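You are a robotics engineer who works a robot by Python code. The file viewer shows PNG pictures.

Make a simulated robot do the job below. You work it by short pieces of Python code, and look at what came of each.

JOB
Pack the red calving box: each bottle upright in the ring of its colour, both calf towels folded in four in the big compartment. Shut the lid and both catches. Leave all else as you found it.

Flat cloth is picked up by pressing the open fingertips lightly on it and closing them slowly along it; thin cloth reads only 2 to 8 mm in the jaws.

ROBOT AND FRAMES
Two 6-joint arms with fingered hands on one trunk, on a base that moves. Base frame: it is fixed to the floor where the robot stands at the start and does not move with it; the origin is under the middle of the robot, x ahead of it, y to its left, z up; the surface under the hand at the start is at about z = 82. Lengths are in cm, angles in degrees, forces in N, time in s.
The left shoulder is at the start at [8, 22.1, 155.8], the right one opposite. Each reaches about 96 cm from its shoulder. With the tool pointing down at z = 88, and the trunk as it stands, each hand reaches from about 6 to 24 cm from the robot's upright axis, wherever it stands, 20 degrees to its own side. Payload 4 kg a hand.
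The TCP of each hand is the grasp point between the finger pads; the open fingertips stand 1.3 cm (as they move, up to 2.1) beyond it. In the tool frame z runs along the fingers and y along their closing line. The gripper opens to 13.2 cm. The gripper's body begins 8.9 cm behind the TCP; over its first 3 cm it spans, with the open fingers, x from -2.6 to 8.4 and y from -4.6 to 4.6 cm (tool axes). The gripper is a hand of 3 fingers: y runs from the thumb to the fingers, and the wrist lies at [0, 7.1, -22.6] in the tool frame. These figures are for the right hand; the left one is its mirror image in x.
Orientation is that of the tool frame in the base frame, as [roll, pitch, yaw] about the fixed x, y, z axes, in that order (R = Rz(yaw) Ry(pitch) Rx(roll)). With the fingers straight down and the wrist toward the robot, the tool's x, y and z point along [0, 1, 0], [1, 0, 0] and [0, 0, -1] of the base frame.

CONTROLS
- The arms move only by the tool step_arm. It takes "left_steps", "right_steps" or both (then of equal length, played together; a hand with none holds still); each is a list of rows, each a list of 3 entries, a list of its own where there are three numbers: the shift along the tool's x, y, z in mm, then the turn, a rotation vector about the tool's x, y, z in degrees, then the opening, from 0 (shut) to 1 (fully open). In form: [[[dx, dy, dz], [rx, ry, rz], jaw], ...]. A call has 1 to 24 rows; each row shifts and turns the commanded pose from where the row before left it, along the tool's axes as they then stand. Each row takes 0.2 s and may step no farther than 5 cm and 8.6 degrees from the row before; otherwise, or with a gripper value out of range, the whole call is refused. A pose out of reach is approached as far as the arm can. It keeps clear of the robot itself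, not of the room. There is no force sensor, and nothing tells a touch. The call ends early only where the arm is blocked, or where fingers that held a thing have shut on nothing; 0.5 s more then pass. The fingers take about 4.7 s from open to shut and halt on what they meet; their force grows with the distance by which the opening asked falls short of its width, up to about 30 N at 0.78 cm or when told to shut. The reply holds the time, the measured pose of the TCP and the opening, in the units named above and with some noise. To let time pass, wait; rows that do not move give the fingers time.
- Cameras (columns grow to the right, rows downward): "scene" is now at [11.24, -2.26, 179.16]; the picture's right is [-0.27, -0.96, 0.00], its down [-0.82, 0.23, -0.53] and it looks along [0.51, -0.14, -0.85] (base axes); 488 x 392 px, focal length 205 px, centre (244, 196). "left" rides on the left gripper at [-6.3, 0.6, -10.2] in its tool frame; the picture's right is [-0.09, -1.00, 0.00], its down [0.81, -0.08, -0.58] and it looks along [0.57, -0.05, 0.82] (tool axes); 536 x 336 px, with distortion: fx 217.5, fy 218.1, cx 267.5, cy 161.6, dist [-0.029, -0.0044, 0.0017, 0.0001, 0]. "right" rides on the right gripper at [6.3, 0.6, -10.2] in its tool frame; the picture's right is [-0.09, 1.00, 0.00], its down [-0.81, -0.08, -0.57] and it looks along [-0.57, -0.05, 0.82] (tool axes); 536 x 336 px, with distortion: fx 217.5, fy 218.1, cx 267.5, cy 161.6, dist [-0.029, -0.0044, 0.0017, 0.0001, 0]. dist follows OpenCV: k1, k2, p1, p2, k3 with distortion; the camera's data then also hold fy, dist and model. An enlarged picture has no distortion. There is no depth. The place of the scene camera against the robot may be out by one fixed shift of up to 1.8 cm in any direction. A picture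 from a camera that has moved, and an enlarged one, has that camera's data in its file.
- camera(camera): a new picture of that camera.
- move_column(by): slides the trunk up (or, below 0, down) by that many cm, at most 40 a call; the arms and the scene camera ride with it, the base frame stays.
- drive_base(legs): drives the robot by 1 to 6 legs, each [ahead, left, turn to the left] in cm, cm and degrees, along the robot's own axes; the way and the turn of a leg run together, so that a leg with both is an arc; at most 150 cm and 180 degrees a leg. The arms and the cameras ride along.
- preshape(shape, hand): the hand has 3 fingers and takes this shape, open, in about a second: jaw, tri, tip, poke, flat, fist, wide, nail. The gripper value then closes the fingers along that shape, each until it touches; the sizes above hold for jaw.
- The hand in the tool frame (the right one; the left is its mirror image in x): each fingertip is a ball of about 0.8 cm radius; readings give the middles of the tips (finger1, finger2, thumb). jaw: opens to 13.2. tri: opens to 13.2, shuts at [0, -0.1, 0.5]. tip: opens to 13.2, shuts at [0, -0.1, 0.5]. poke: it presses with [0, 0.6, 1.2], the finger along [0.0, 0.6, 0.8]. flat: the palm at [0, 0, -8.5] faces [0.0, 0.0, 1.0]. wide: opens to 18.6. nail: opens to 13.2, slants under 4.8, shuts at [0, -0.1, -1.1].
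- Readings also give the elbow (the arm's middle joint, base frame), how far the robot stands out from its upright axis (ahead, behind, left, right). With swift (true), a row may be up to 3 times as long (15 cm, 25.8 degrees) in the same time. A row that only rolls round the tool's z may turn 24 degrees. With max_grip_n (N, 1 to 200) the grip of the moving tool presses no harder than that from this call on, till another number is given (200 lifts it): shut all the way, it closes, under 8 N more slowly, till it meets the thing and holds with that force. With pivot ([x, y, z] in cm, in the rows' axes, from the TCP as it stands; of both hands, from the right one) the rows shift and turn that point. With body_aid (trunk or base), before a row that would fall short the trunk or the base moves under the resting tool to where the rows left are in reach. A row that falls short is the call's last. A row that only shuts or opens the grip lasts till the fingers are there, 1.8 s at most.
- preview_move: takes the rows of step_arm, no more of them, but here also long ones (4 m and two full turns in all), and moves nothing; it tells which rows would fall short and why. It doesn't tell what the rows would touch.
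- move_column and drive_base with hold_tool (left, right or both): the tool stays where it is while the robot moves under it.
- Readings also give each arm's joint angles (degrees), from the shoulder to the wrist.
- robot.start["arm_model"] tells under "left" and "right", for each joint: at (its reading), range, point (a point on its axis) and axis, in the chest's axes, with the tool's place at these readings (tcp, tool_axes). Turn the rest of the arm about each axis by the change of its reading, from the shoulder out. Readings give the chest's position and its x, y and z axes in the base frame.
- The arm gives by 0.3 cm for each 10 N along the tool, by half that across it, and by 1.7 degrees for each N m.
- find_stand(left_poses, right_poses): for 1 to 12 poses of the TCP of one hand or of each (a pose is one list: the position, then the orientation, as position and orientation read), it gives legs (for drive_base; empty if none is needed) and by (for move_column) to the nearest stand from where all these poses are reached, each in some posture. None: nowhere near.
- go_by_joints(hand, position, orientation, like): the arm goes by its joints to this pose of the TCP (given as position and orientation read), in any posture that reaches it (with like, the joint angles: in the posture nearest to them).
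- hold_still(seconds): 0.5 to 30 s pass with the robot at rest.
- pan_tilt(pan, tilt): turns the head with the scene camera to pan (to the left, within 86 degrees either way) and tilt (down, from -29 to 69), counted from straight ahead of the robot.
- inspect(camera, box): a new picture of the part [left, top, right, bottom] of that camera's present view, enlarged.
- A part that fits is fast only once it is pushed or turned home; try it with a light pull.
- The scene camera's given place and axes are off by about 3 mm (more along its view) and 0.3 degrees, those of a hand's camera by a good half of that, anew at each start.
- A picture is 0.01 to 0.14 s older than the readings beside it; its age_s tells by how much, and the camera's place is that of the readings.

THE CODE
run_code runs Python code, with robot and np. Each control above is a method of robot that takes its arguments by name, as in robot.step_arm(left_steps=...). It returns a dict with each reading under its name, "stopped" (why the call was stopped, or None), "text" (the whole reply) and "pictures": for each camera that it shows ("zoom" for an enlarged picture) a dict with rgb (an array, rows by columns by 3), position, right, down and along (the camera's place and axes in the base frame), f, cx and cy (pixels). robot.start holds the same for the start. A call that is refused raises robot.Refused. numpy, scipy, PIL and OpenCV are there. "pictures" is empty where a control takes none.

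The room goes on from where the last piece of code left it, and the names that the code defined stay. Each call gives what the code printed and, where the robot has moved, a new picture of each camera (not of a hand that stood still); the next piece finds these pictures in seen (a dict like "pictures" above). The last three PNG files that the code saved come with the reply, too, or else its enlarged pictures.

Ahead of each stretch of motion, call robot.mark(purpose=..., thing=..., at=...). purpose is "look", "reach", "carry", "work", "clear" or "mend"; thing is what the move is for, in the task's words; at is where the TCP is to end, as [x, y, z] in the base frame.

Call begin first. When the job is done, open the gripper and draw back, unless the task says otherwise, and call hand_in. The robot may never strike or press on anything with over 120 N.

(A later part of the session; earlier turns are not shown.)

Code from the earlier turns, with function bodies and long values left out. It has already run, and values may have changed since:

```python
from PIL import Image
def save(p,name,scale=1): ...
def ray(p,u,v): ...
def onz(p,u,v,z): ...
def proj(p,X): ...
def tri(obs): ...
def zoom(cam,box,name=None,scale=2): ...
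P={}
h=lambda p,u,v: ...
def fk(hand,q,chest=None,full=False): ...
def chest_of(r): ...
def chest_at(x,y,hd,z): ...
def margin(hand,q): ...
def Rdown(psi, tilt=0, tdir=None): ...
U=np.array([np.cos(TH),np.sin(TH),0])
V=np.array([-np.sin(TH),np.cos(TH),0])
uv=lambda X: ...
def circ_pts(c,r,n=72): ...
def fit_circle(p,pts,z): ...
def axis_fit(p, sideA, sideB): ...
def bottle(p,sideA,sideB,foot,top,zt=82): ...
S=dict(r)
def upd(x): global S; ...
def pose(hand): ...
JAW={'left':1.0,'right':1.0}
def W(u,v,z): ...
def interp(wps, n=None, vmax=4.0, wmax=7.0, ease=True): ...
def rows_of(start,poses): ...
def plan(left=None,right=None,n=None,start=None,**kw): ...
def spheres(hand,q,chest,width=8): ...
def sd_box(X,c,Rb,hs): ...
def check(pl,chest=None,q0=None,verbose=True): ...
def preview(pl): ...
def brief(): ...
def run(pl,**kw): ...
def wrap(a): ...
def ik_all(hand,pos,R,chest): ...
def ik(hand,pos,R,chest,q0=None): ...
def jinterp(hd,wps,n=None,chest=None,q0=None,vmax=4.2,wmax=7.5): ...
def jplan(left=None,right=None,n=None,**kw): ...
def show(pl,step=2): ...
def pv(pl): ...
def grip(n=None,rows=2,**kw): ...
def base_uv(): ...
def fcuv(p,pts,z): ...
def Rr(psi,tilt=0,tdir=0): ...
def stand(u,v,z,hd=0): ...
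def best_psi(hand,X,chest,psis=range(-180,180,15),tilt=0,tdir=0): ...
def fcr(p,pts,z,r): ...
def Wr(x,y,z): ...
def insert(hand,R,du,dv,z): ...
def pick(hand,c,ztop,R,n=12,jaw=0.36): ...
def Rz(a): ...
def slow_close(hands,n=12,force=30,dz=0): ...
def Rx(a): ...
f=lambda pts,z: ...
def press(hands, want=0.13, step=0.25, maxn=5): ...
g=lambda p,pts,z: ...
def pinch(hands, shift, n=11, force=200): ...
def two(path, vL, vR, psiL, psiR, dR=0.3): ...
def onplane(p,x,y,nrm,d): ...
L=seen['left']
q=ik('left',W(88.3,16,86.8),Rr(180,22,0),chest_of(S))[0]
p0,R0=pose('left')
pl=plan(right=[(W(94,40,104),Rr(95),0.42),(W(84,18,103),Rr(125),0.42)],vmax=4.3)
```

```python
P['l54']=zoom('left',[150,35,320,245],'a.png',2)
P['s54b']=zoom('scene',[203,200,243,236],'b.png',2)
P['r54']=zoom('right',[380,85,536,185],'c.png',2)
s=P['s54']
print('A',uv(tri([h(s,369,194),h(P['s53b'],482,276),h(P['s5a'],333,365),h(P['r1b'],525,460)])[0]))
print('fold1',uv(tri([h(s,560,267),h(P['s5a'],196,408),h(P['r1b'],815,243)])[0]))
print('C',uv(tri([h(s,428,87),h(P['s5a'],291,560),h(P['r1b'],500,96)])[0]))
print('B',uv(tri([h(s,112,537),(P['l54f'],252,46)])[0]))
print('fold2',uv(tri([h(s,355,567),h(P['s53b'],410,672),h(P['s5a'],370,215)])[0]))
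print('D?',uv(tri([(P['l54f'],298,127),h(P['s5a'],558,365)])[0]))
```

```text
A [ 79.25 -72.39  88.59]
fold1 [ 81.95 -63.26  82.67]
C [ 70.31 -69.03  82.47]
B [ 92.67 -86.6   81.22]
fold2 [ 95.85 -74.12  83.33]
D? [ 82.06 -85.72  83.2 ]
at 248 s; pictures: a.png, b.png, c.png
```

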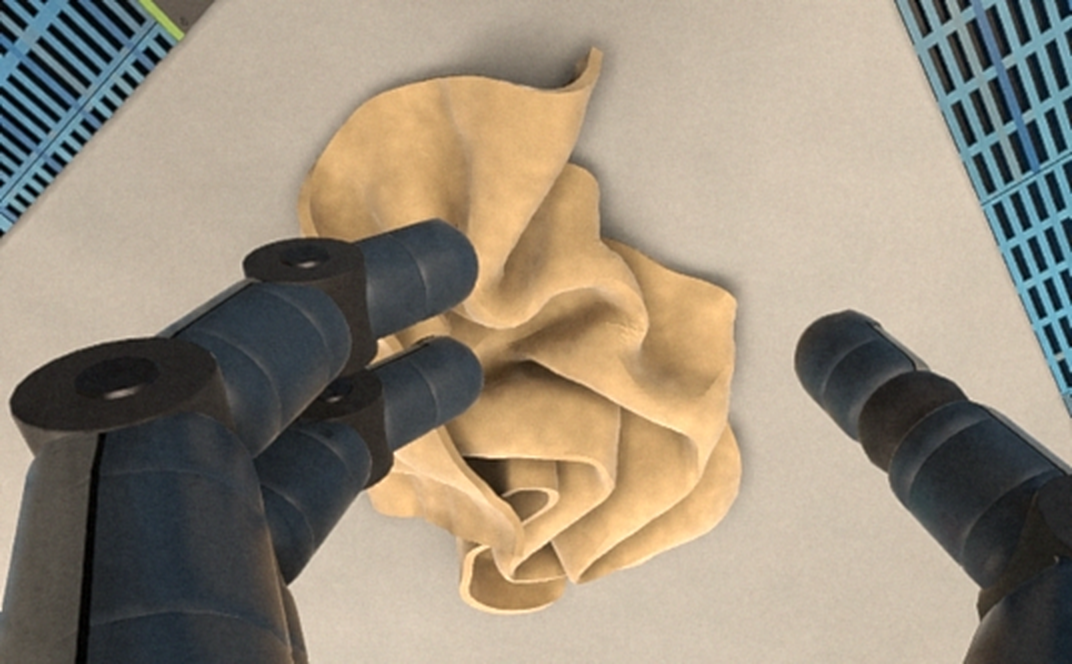

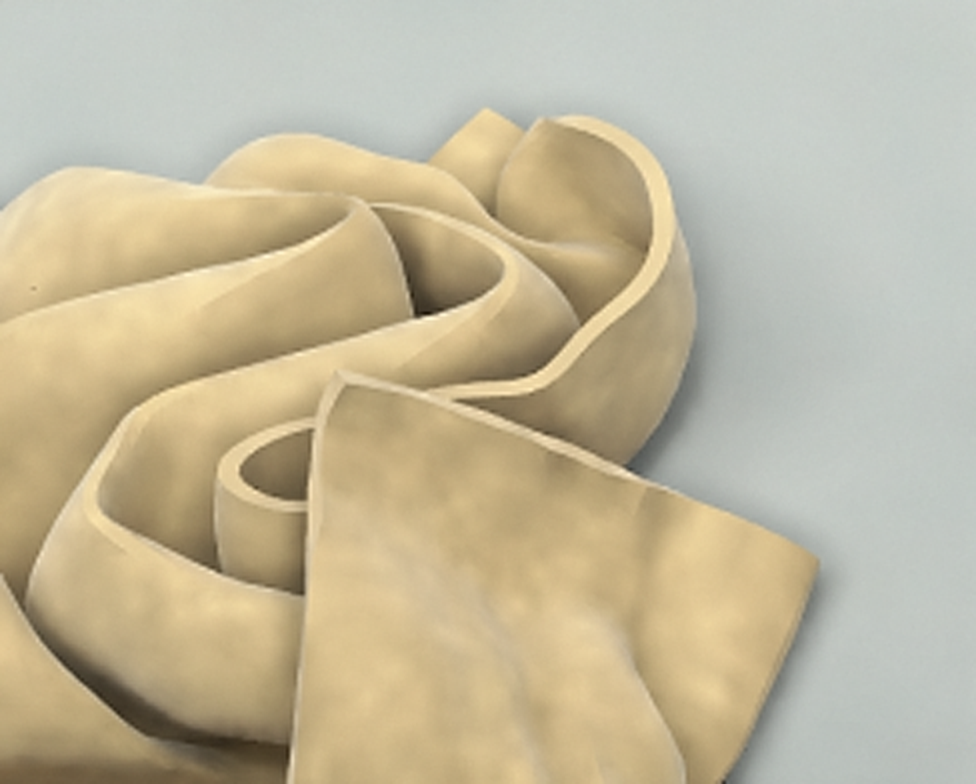

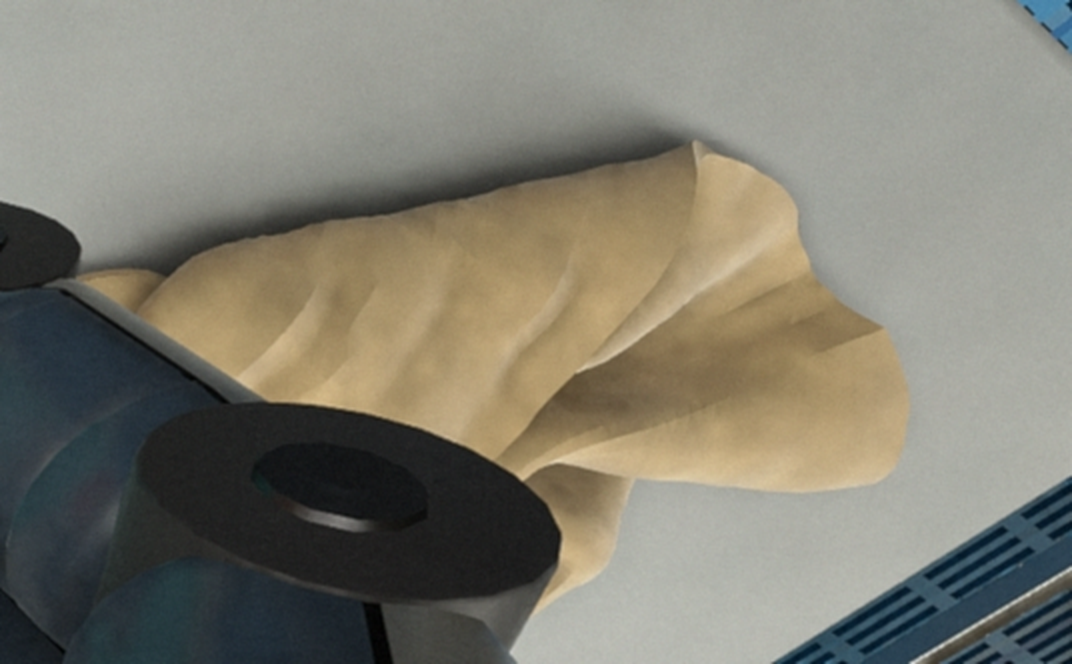

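```python
b=P['s54b'];l=P['l54']
T=lambda *o:(lambda X,e:(uv(X).round(1).tolist(),e))(*tri(list(o)))
print('A',T(h(b,342,372),h(l,508,578)))
print('loop',T(h(b,222,470),h(l,556,495),h(P['r1b'],482,432)))
print('ridge2',T(h(b,88,500),h(l,607,470)),T(h(b,140,408),h(l,610,495)))
print('ridge3 end',T(h(b,355,198),h(l,578,583)))
print('hem',T(h(b,540,385),h(P['r1b'],645,357)),T(h(b,662,230),h(P['r1b'],668,290)),T(h(b,545,120),h(P['r1b'],538,167)))
RA=Rr(-140); hov=W(80.3,-72.0,94.5)
pl=plan(left=[(hov,RA,0.36)],vmax=3.5); check(pl)
if pv(pl):
    robot.mark(purpose='reach',thing='beige calf towel',at=W(80.3,-72,87.6).tolist())
    run(pl); brief()
    P['l55']=zoom('left',[160,20,380,200],'a.png',2)
```

```text
A ([79.3, -71.9, 89.4], [0.16, 0.16])
loop ([80.1, -75.0, 87.1], [0.41, 0.22, 0.29])
ridge2 ([79.8, -77.5, 86.2], [0.28, 0.28]) ([77.8, -76.4, 85.7], [0.1, 0.1])
ridge3 end ([74.0, -71.6, 86.1], [0.0, 0.0])
hem ([79.0, -68.3, 86.8], [0.16, 0.16]) ([75.9, -65.6, 86.8], [0.32, 0.32]) ([71.6, -67.9, 84.4], [0.45, 0.45])
left 7 rows ikerr 0.00 margin 17 jump 5 q [ -32.    4.    0.  105.  -38.  -94. -116.] {'table': (14.2, 'hand(0, 3.588, -4.5)', 6), 'box': (70.1, 'wrist', 6), 'lid': (69.1, 'wrist', 6)}
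preview ok
left err [ 0.02 -0.1   0.03] 0.2 deg
t 249.8 stopped None base [134.24, -51.34, -173.5] chest z 146.37
  left uvz [ 80.32 -72.1   94.53] ori [-179.8, 0.1, 136.7] w 4.77 q [ -32.    3.    0.  106.  -38.  -94. -116.]
  right uvz [ 84.1  -44.78 103.2 ] ori [179.8, 0.3, 41.2] w 5.63 q [ -11.   -3.    0.  129.  -37. -104. -130.]
at 250 s; pictures: scene, left, a.png
```

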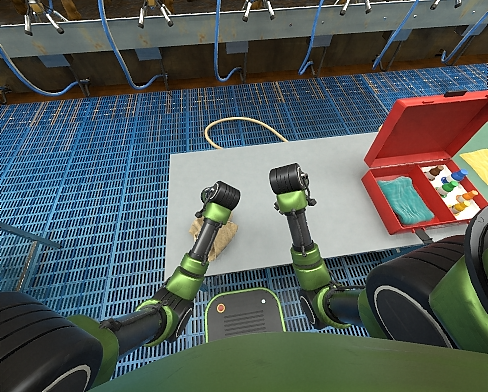

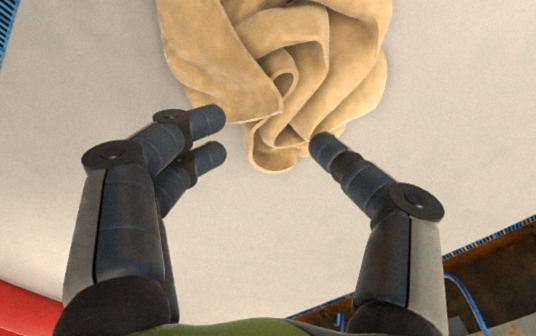

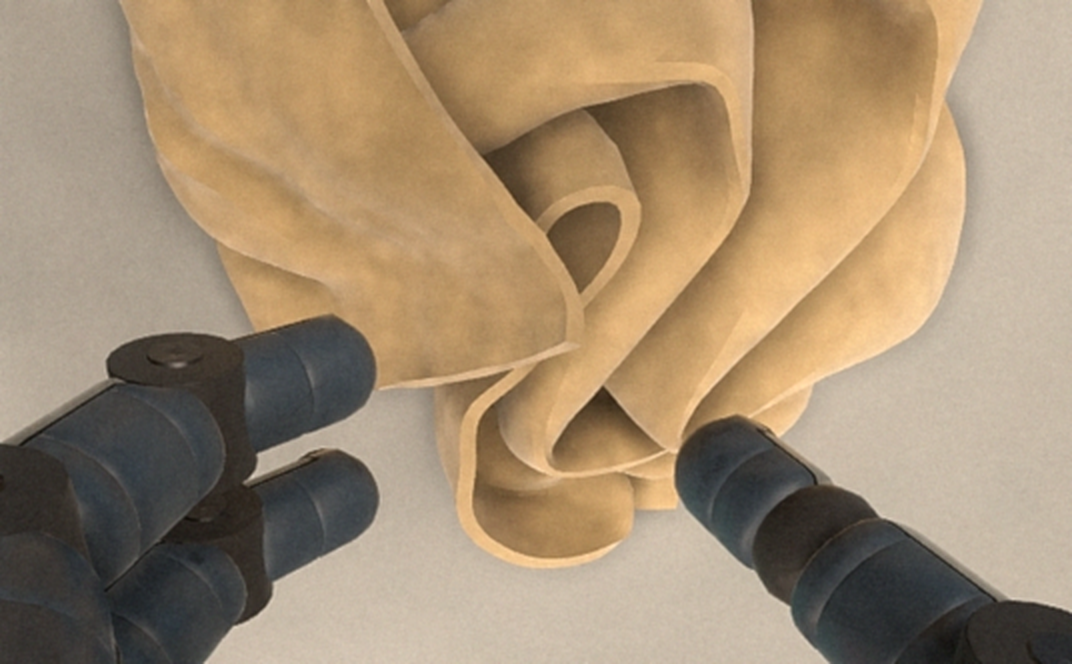

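```python
n=P['l55']
print('A',T(h(n,579,345),h(l,508,578)),T(h(n,579,345),h(b,342,372)))
print('loop',T(h(n,628,195),h(l,553,491)),T(h(n,635,205),h(b,222,470)))
print('ridge2',T(h(n,720,72),h(l,603,462)),T(h(n,748,190),h(l,612,492)),T(h(n,549,465),h(b,512,262)))
print('ridge3',T(h(n,678,450),h(l,578,583)))
print('hem',T(h(n,470,410),h(l,472,548)),T(h(n,470,410),h(b,540,385)),T(h(n,632,530),h(b,545,120)))
print('C',T(h(n,674,508),h(b,487,108)))
# flap edges by matching rays on the two views
def match(p1,x1,p2,poly):
    best=None
    poly=np.array(poly,float)
    for i in range(len(poly)-1):
        for t in np.linspace(0,1,40):
            y=poly[i]*(1-t)+poly[i+1]*t; X,e=tri([h(p1,*x1),h(p2,*y)])
            if best is None or e[0]<best[1]: best=(uv(X).round(1).tolist(),e[0])
    return best
short_s=[(342,372),(316,420),(308,520),(300,640),(290,780)]
print('short edge',[match(n,x,b,short_s) for x in [(578,300),(545,235),(490,165),(420,70)]])
hem_r=[(525,460),(560,420),(620,375),(680,320),(730,285),(790,270),(815,243)]
print('hem edge',[match(n,x,b,[(342,372),(440,400),(540,440),(640,482),(820,562)]) for x in [(520,360),(450,378),(385,386)]])
```

```text
A ([80.2, -73.2, 90.8], [0.06, 0.06]) ([78.4, -72.2, 86.6], [0.25, 0.25])
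loop ([80.6, -75.4, 87.3], [0.03, 0.03]) ([79.6, -75.0, 85.2], [0.32, 0.32])
ridge2 ([81.0, -78.2, 87.5], [0.22, 0.22]) ([78.8, -77.3, 86.9], [0.04, 0.04]) ([75.5, -68.5, 84.6], [0.27, 0.27])
ridge3 ([74.8, -72.2, 87.0], [0.02, 0.02])
hem ([79.2, -68.9, 86.1], [0.02, 0.02]) ([78.6, -68.3, 84.9], [0.27, 0.27]) ([70.3, -67.6, 81.4], [0.02, 0.02])
C ([69.1, -68.9, 80.1], [0.01, 0.01])
short edge [([79.3, -72.8, 85.8], 0.0), ([80.8, -73.2, 85.0], 0.01), ([82.9, -73.4, 85.3], 0.01), ([85.2, -73.7, 85.4], 0.01)]
hem edge [([76.1, -67.6, 75.5], 0.0), ([78.0, -65.8, 77.5], 0.0), ([79.1, -62.9, 75.6], 0.0)]
at 250 s; pictures: none, as the robot has not moved
```

```python
im=Image.fromarray(P['l54']['rgb']).crop((180,215,320,315)).resize((1120,800),Image.BICUBIC); im.save('a.png')
P['l55b']=zoom('left',[240,60,330,150],'b.png',2)
P['r55']=zoom('right',[300,100,500,240],'c.png',2)
```

```text
at 250 s; pictures: a.png, b.png, c.png
```

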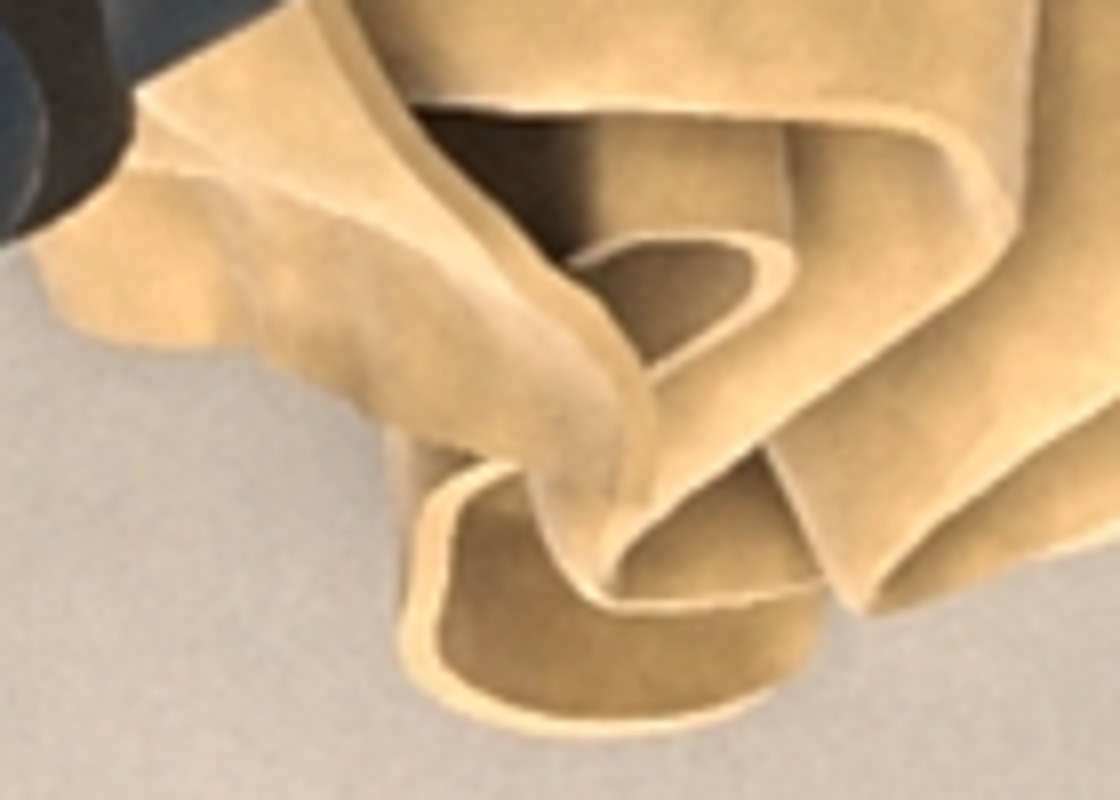

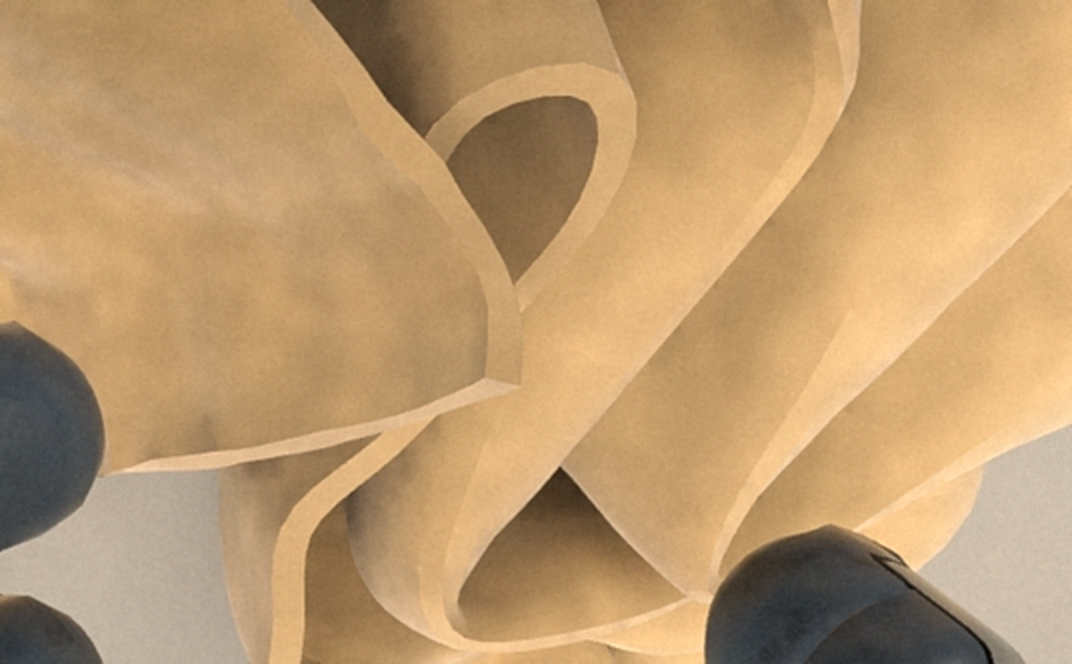

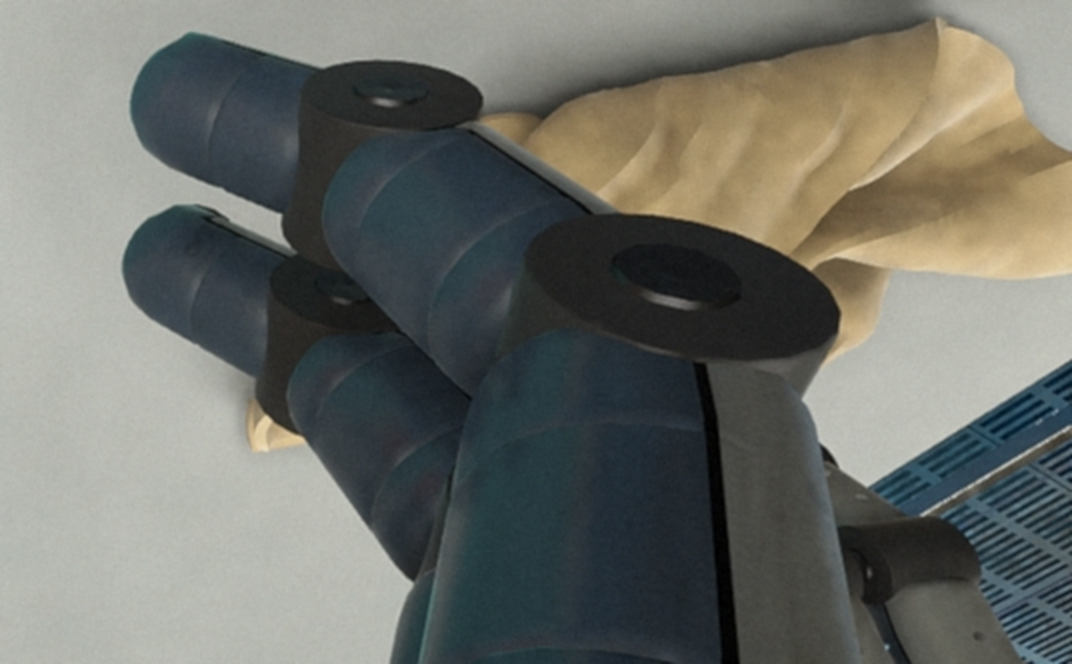

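```python
m=P['l55b']; cr=lambda x,y:(360+x/4-0.9,430+y/4-0.9)
print('A',T(h(m,520,385),h(l,*cr(650,505))))
sp=[cr(*x) for x in [(650,505),(657,410),(630,335),(595,290),(555,268),(490,195),(420,130),(370,60),(340,0)]]
print('short edge',[match(m,x,l,sp) for x in [(519,300),(470,195),(420,135),(370,80),(315,3)]])
hp=[cr(*x) for x in [(620,500),(530,470),(400,428),(270,365),(240,345),(130,345),(50,300)]]
print('hem edge',[match(m,x,l,hp) for x in [(440,410),(330,440),(220,462),(110,472)]])
print('loop',T(h(m,630,95),h(l,*cr(793,255))),T(h(m,520,300),h(l,*cr(655,375))))
print('ridge2',T(h(m,455,640),h(l,*cr(605,595))),T(h(m,855,85),h(l,*cr(1015,235))))
print('A with far-side view',T(h(m,520,385),h(P['r1b'],525,460)))
```

```text
A ([79.4, -72.8, 88.8], [0.01, 0.01])
short edge [([80.0, -73.4, 88.6], 0.0), ([81.0, -73.6, 87.8], 0.0), ([81.8, -73.7, 87.8], 0.0), ([82.5, -73.7, 87.8], 0.01), ([83.4, -73.8, 87.9], 0.0)]
hem edge [([79.5, -71.8, 88.1], 0.01), ([79.9, -70.3, 87.0], 0.0), ([80.3, -68.7, 85.9], 0.0), ([80.9, -66.9, 84.4], 0.0)]
loop ([80.4, -75.5, 87.2], [0.03, 0.03]) ([79.7, -73.1, 87.3], [0.14, 0.14])
ridge2 ([76.4, -69.1, 86.2], [0.05, 0.05]) ([78.5, -77.2, 86.5], [0.02, 0.02])
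A with far-side view ([79.4, -72.8, 88.9], [0.01, 0.01])
at 250 s; pictures: none, as the robot has not moved
```

```python
gA=W(80.9,-71.6,88.3)
run(plan(left=[(gA+[0,0,2],RA,0.41),(gA,RA,0.41)],vmax=2.0))
P['l56']=zoom('left',[160,60,380,220],'a.png',2)
grip(200,rows=2,left=0); print(S['left_fingertips'],uv(pose('left')[0]))
P['l57']=zoom('left',[160,60,380,220],'b.png',2)
```

```text
left err [ 0.    0.04 -0.02] 0.3 deg
grip {'left': 0.0} None
[[-1.28, 0.46, 0.56], [1.26, 0.44, 0.59], [0.0, -0.66, 0.39]] [ 80.92 -71.54  88.32]
at 255 s; pictures: scene, left, a.png, b.png
```

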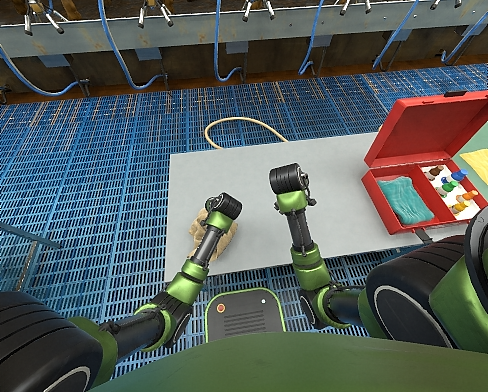

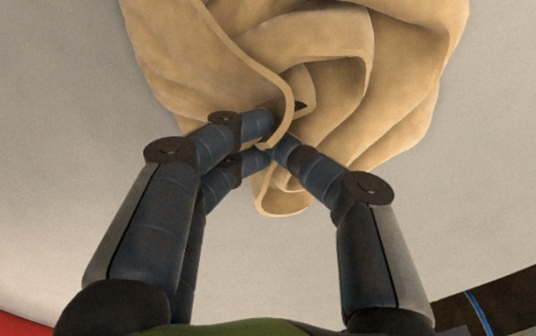

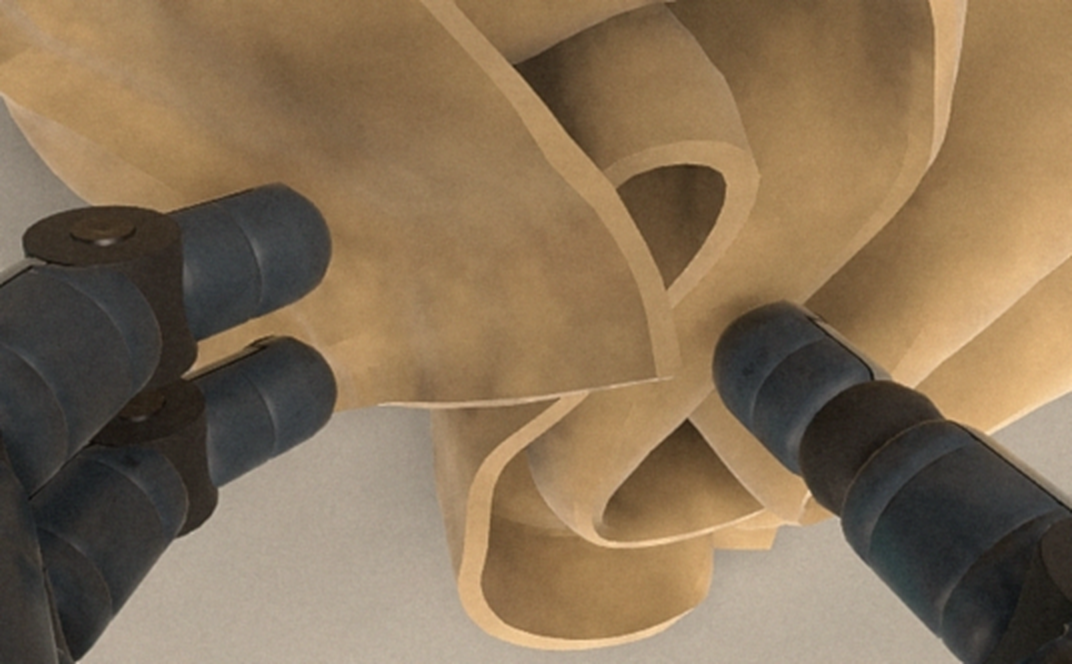

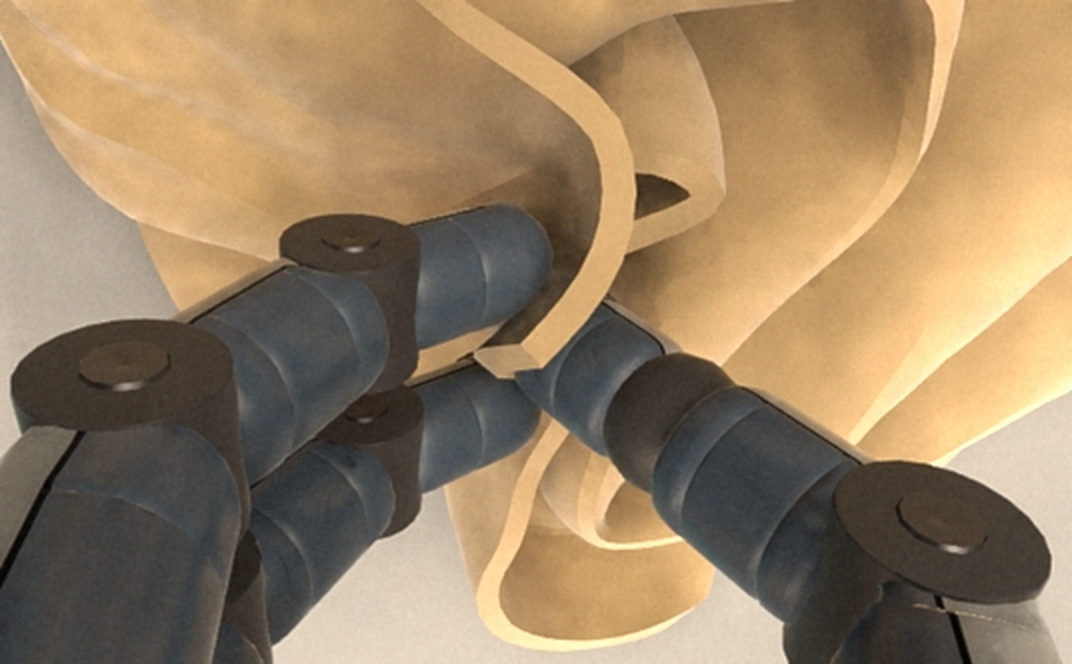

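```python
JAW['left']=0
RC=Rr(172)
pl=plan(left=[(W(82,-73,93),RA,0),(W(85,-86,101),Rr(-138),0)],right=[(W(78,-52,101),Rr(150),0.44),(W(71,-64,95),RC,0.46)],vmax=3); check(pl)
if pv(pl):
    robot.mark(purpose='reach',thing='beige calf towel',at=W(71,-68,84).tolist())
    run(pl); brief()
    P['r58']=zoom('right',[160,40,400,240],'a.png',2)
    P['s58']=zoom('scene',[180,180,280,275],'b.png',2)
```

```text
left 10 rows ikerr 0.00 margin 18 jump 4 q [ -14.   -7.    0.  129.  -32.  -96. -135.] {'table': (9.4, 'hand(0, 2.4, -4.5)', 0), 'box': (68.5, 'wrist', 0), 'lid': (69.0, 'wrist', 0)}
right 10 rows ikerr 0.00 margin 13 jump 5 q [ -26.   14.    0.   93.  -22.  -74. -146.] {'table': (14.7, 'hand(0, 3.918, -4.5)', 9), 'box': (47.6, 'hand(0, -3.7964342194413523, -4.5)', 0), 'lid': (47.7, 'hand(0, -3.7964342194413523, -4.5)', 0)}
preview ok
left err [ 0.01 -0.06 -0.01] 0.2 deg
right err [ 0.03 -0.05 -0.01] 0.5 deg
t 257.6 stopped None base [134.24, -51.34, -173.5] chest z 146.37
  left uvz [ 85.01 -86.06 100.99] ori [-179.9, -0.1, 138.6] w 0.0 q [ -14.   -8.    0.  130.  -33.  -96. -135.]
  right uvz [ 71.03 -64.05  94.99] ori [179.8, -0.3, 88.4] w 5.98 q [ -27.   13.    0.   94.  -23.  -75. -146.]
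at 258 s; pictures: scene, right, left, a.png, b.png
```

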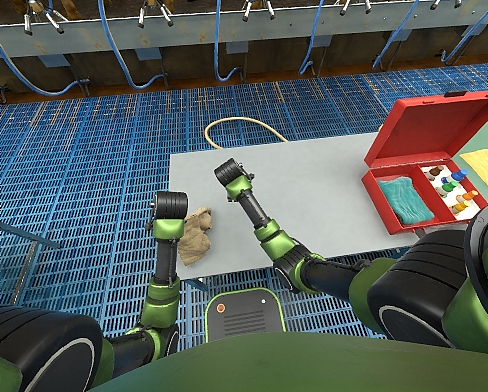

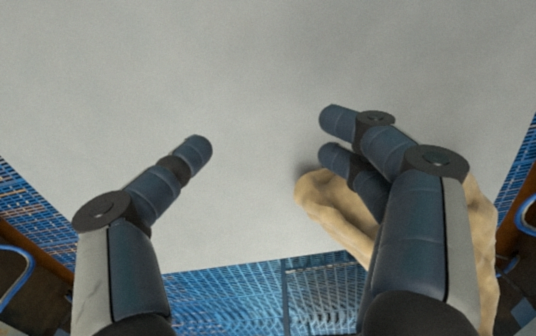

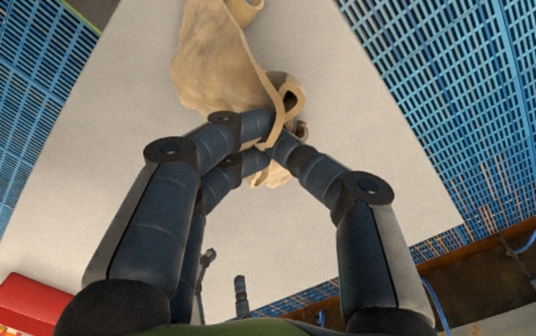

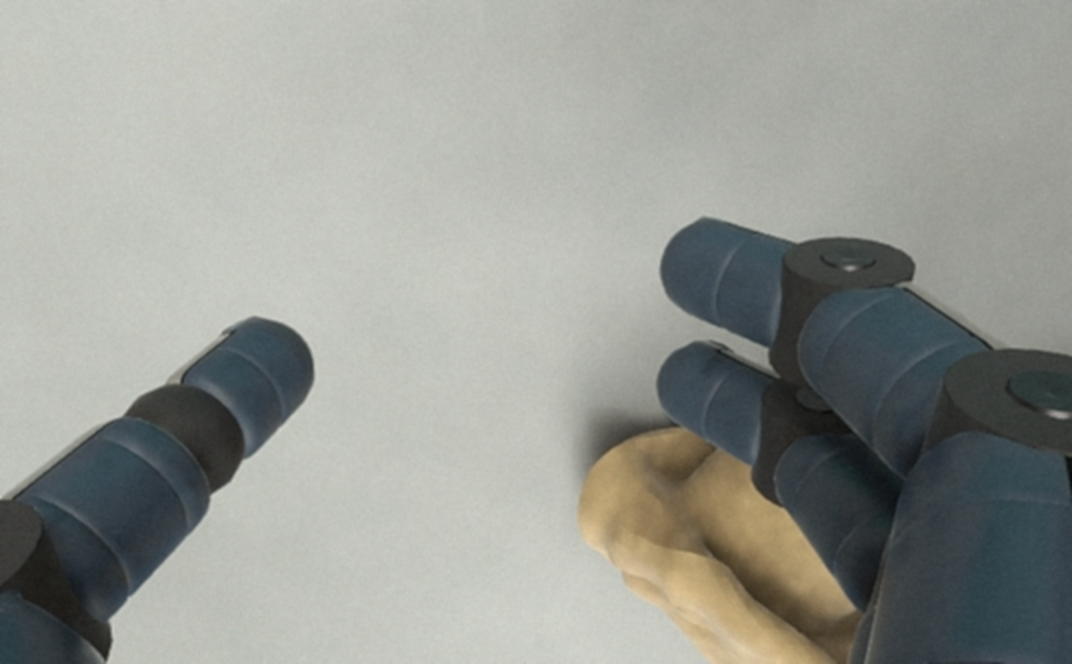

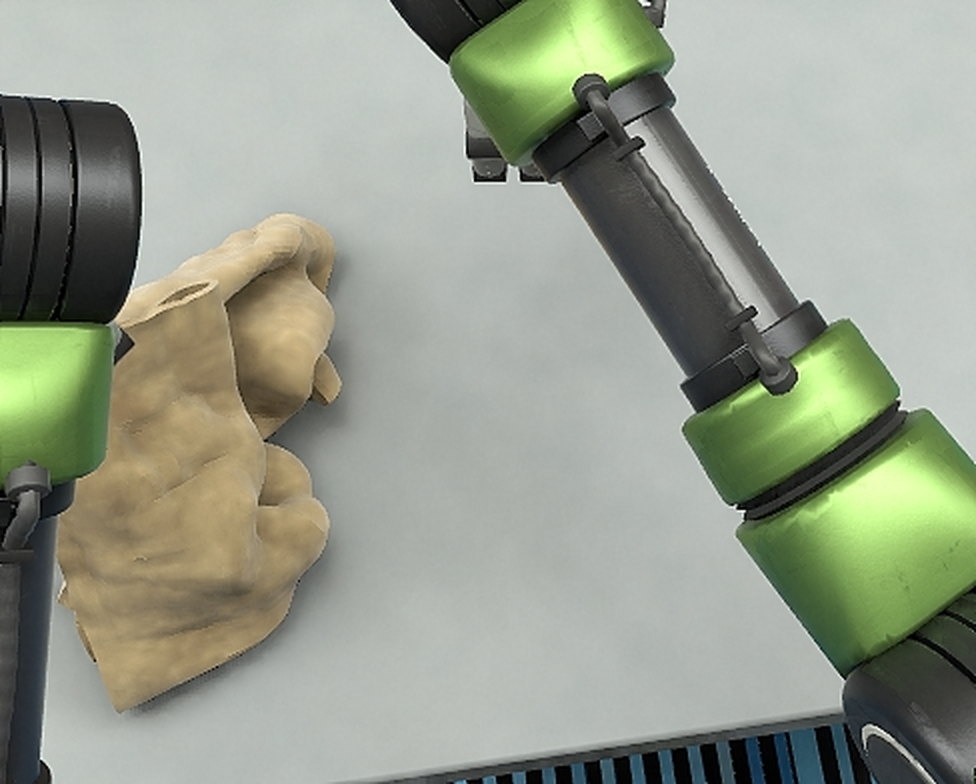

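```python
print(S['trunk travel left (down, up)'])
ch=stand(127.3,-66.6,157.5)
for X in [W(80,-82,125),W(76,-80,143),W(68,-80,143)]:
    print(uv(X))
    for t in (0,15,30):
        print('  tilt',t,best_psi('left',[X],ch,psis=range(-180,-100,10),tilt=t,tdir=-10), ik('left',X,Rr(-155,t,-10),ch)[0].round())
```

```text
[-71.6, 12.4]
[ 80. -82. 125.]
  tilt 0 [(-170, 5), (-160, 5)] [ -16.   11.    0.  134.  -27. -111. -156.]
  tilt 15 [(-160, 4), (-150, 5), (-140, 7), (-130, 7)] [ -18.    1.    0.  142.  -27.  -95. -149.]
  tilt 30 [(-120, 4), (-110, 5)] [ -19.  -11.    0.  146.  -31.  -75. -139.]
[ 76. -80. 143.]
  tilt 0 [] [ -17.   43.    0.  127.  -36. -132. -170.]
  tilt 15 [] [ -19.   36.    0.  138.  -34. -122. -165.]
  tilt 30 [] [ -20.   27.    0.  147.  -33. -109. -158.]
[ 68. -80. 143.]
  tilt 0 [] [ -14.   47.    0.  112.  -29. -123. -164.]
  tilt 15 [] [ -15.   40.    0.  123.  -28. -113. -160.]
  tilt 30 [(-170, 6), (-160, 13), (-150, 13), (-140, 9), (-130, 5)] [ -16.   31.    0.  133.  -27. -100. -154.]
at 258 s; pictures: none, as the robot has not moved
```

```python
ch=chest_of(S)
for X in [W(66,-79,142),W(62,-79,142)]:
    for t in (35,45,55):
        print(uv(X),'tilt',t,best_psi('left',[X],ch,psis=range(-180,-100,10),tilt=t,tdir=-10), ik('left',X,Rr(-150,t,-10),ch)[0].round())
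pl=plan(left=[(W(79,-84,112),Rr(-142,12,-8),0),(W(70,-81,127),Rr(-148,30,-10),0),(W(63,-79,142),Rr(-150,48,-10),0)],
        right=[(W(74,-52,104),Rr(160,10,45),0.46),(W(74,-44,112),Rr(150,25,70),0.46)],vmax=3.2); check(pl); pv(pl)
```

```text
[ 66. -79. 142.] tilt 35 [(-170, 5), (-160, 11), (-150, 9), (-140, 6)] [ -17.   47.    0.  127.  -33. -105. -154.]
[ 66. -79. 142.] tilt 45 [(-170, 7), (-160, 12), (-150, 14), (-140, 15), (-130, 11), (-120, 6)] [ -18.   41.    0.  133.  -32.  -96. -149.]
[ 66. -79. 142.] tilt 55 [(-170, 8), (-160, 8), (-150, 9), (-140, 11), (-130, 12), (-120, 14), (-110, 9)] [ -18.   34.    0.  137.  -33.  -84. -143.]
[ 62. -79. 142.] tilt 35 [(-170, 6), (-160, 13), (-150, 14), (-140, 11), (-130, 7)] [ -16.   49.    0.  120.  -30. -100. -151.]
[ 62. -79. 142.] tilt 45 [(-170, 9), (-160, 17), (-150, 21), (-140, 19), (-130, 15), (-120, 10), (-110, 5)] [ -16.   43.    0.  126.  -30.  -91. -146.]
[ 62. -79. 142.] tilt 55 [(-170, 12), (-160, 15), (-150, 16), (-140, 18), (-130, 19), (-120, 19), (-110, 12)] [ -16.   36.    0.  130.  -31.  -80. -141.]
left 16 rows ikerr 0.00 margin 11 jump 3 q [ -16.   40.    0.  129.  -31.  -89. -146.] {'table': (21.7, 'elbow', 5), 'box': (82.3, 'elbow', 14), 'lid': (82.2, 'hand(0, 2.4, -4.5)', 11)}
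right 16 rows ikerr 0.00 margin 19 jump 4 q [   9.   11.    0.  126.    6.  -96. -148.] {'table': (15.2, 'hand(0, 3.918, -4.5)', 0), 'box': (44.8, 'elbow', 15), 'lid': (39.9, 'hand(6.3, 0.6, -10.2)', 15)}
preview ok
at 258 s; pictures: scene
```

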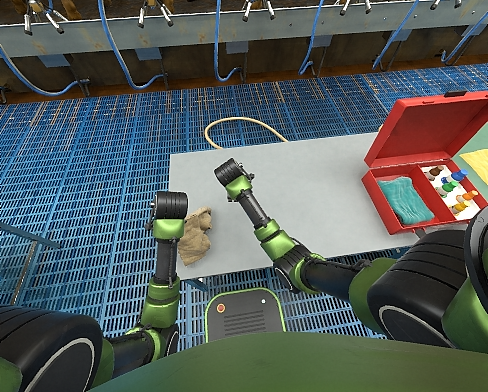

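```python
pl=plan(left=[(W(79,-83,112),Rr(-143,12,-8),0),(W(70,-77,127),Rr(-152,30,-14),0),(W(63,-70,142),Rr(-160,45,-20),0)],
        right=[(W(75,-52,104),Rr(160,10,50),0.46),(W(80,-41,112),Rr(146,25,56),0.46)],vmax=3.0); check(pl)
if pv(pl):
    robot.mark(purpose='work',thing='beige calf towel',at=W(63,-70,142).tolist())
    run(pl); upd(robot.hold_still(seconds=1.0)); brief()
    P['s59']=zoom('scene',[150,90,310,240],'a.png',2)
    P['r59f']=robot.camera(camera='right')['pictures']['right']; save(P['r59f'],'b.png',2)
```

```text
left 18 rows ikerr 0.00 margin 11 jump 3 q [ -24.   43.    0.  124.  -28.  -90. -146.] {'table': (21.8, 'elbow', 6), 'box': (79.3, 'elbow', 17), 'lid': (75.0, 'hand(0, 2.4, -4.5)', 17)}
right 18 rows ikerr 0.00 margin 9 jump 4 q [  15.    1.    0.  138.    5.  -94. -149.] {'table': (15.3, 'hand(0, 3.918, -4.5)', 0), 'box': (43.7, 'hand(6.3, 0.6, -10.2)', 17), 'lid': (41.1, 'hand(0, 0, -13)', 17)}
preview ok
left err [-0.07  0.07 -0.01] 0.1 deg
right err [-0.08  0.33 -0.18] 0.5 deg
t 264.3 stopped None base [134.24, -51.34, -173.5] chest z 146.37
  left uvz [ 62.94 -69.93 141.98] ori [-142.5, -27.0, 107.4] w 0.0 q [ -24.   43.    0.  125.  -29.  -90. -146.]
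  right uvz [ 79.92 -40.67 111.82] ori [179.8, 25.3, 63.0] w 6.0 q [  15.    0.    0.  139.    6.  -94. -150.]
at 265 s; pictures: scene, right, left, a.png, b.png
```

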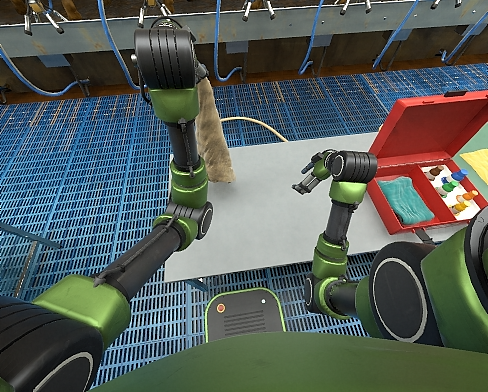

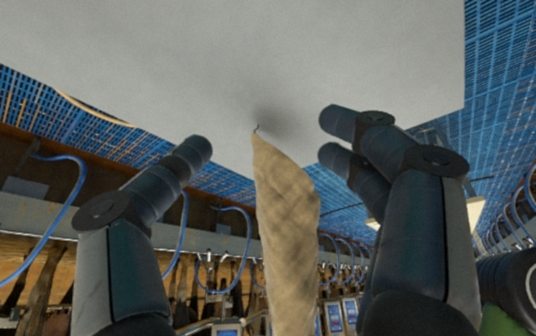

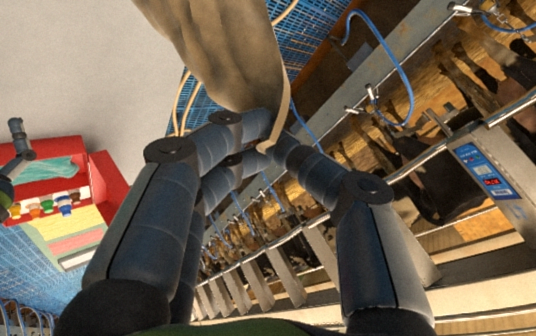

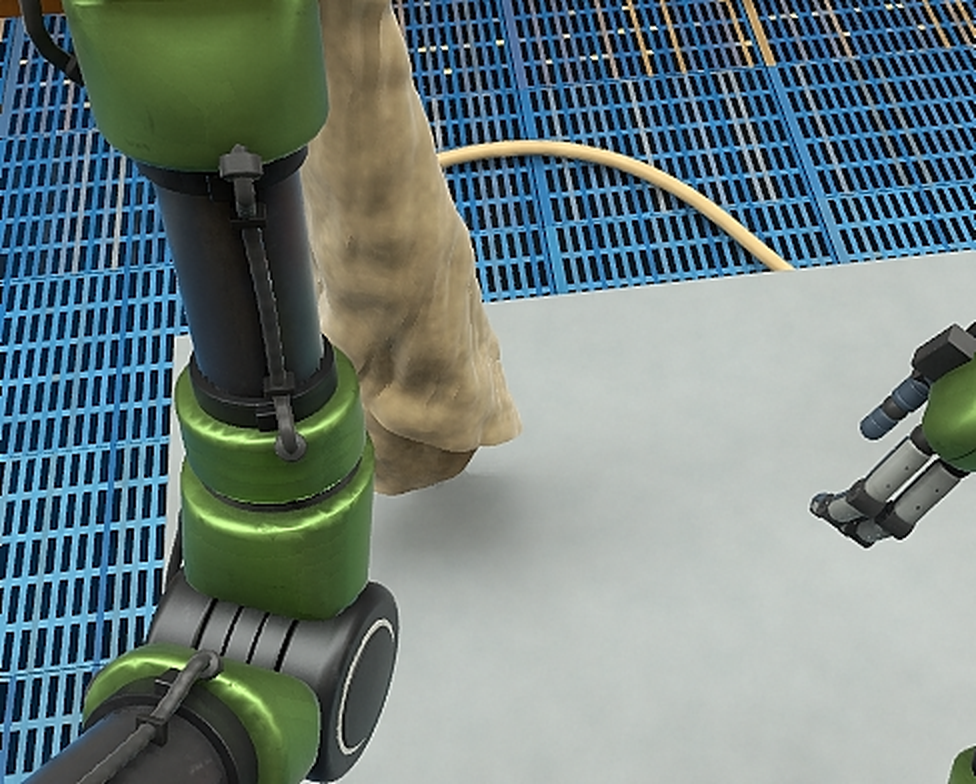

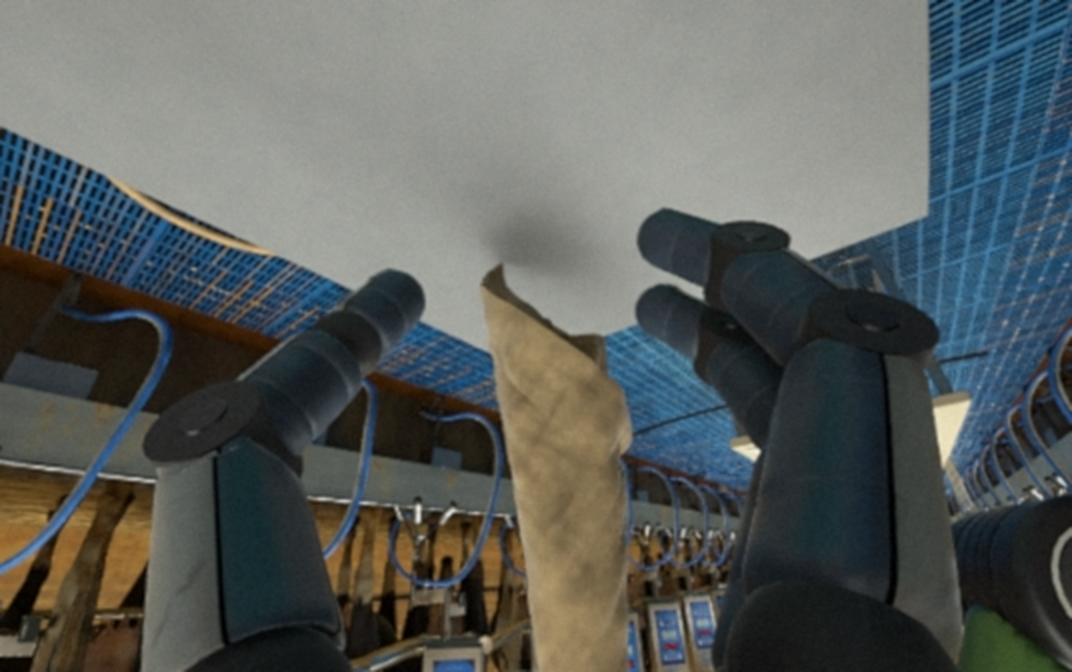

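```python
upd(robot.hold_still(seconds=4.0))
P['r60']=zoom('right',[190,110,380,336],'a.png',2)
P['s60']=zoom('scene',[175,120,255,205],'b.png',2)
P['l60']=zoom('left',[90,0,330,160],'c.png',2)
```

```text
at 275 s; pictures: scene, a.png, b.png, c.png
```

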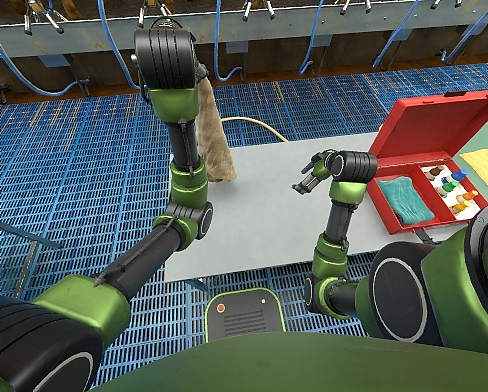

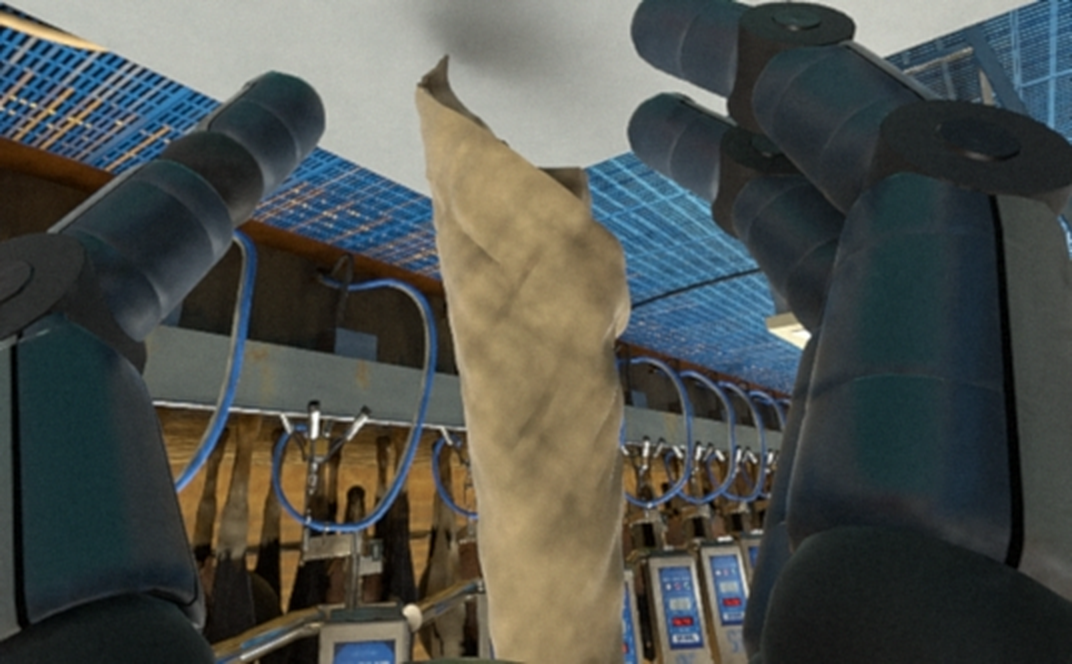

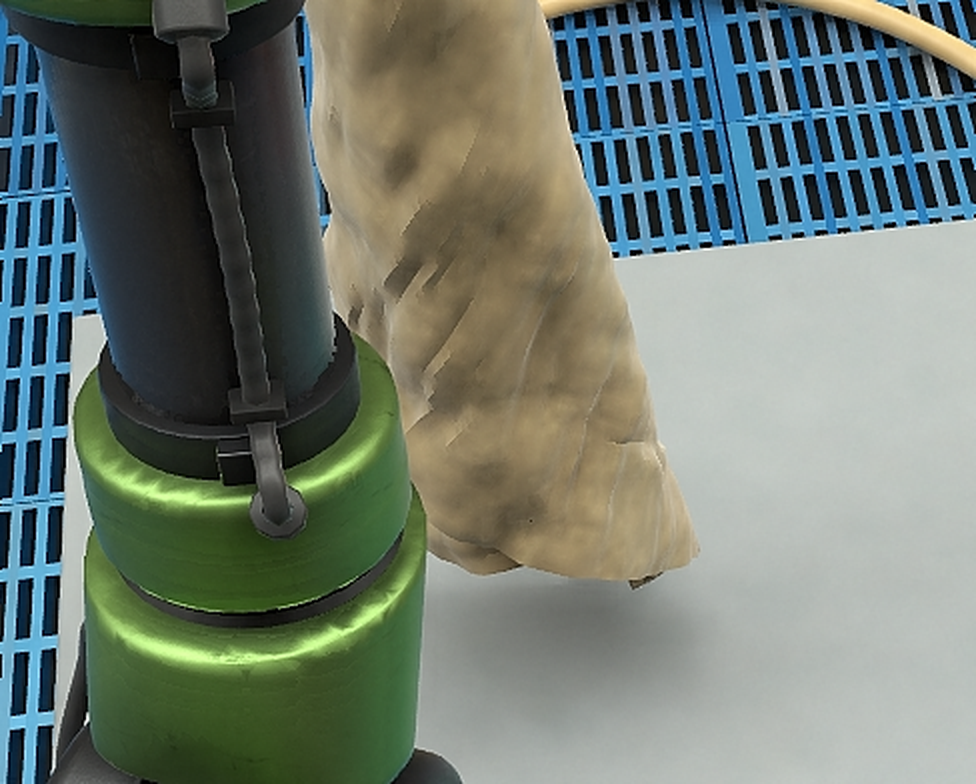

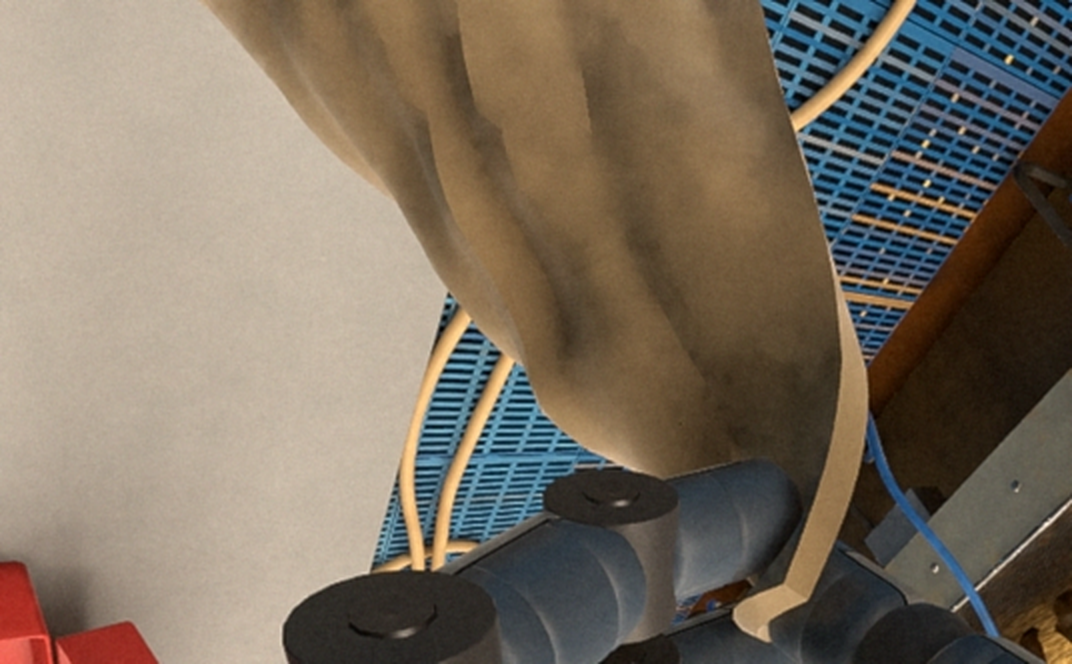

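```python
r6=P['r60'];s6_=P['s60']
def fixs(p):
    q=dict(p); q['position']=np.array(p['position'])+W(0.3,-0.5,0); return q
print('D',T(h(r6,447,55),h(fixs(s6_),633,590)))
print('bottom right',T(h(r6,418,87),h(fixs(s6_),699,552)))
A_=pose('left')[0]
o,d=ray(*h(r6,583,168))
for t in range(40,70,4): X=o+d*t; print(t,uv(X),round(np.linalg.norm(X-A_),1),proj(fixs(s6_),X)*2)
print('B?');o,d=ray(*h(r6,628,325))
for t in range(36,60,4): X=o+d*t; print(t,uv(X),round(np.linalg.norm(X-A_),1))
P['r60b']=zoom('right',[235,120,335,200],'a.png',2)
```

```text
D ([59.7, -64.2, 84.9], [1.02, 1.02])
bottom right ([60.6, -60.5, 90.2], [1.62, 1.62])
40 [ 69.8  -64.31 100.1 ] 42.8 [[637.93 568.7 ]]
44 [ 68.19 -67.48  98.27] 44.1 [[566.55 570.24]]
48 [ 66.57 -70.66  96.45] 45.7 [[498.68 571.71]]
52 [ 64.95 -73.83  94.62] 47.6 [[434.06 573.1 ]]
56 [ 63.34 -77.    92.79] 49.7 [[372.47 574.43]]
60 [ 61.72 -80.17  90.97] 52.0 [[313.7  575.71]]
64 [ 60.11 -83.34  89.14] 54.6 [[257.56 576.92]]
68 [ 58.49 -86.51  87.32] 57.3 [[203.87 578.08]]
B?
36 [ 71.17 -64.39 110.19] 33.3
40 [ 69.53 -67.92 109.28] 33.4
44 [ 67.88 -71.45 108.37] 34.0
48 [ 66.24 -74.99 107.47] 35.0
52 [ 64.59 -78.52 106.56] 36.5
56 [ 62.95 -82.05 105.65] 38.3
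at 278 s; pictures: a.png
```

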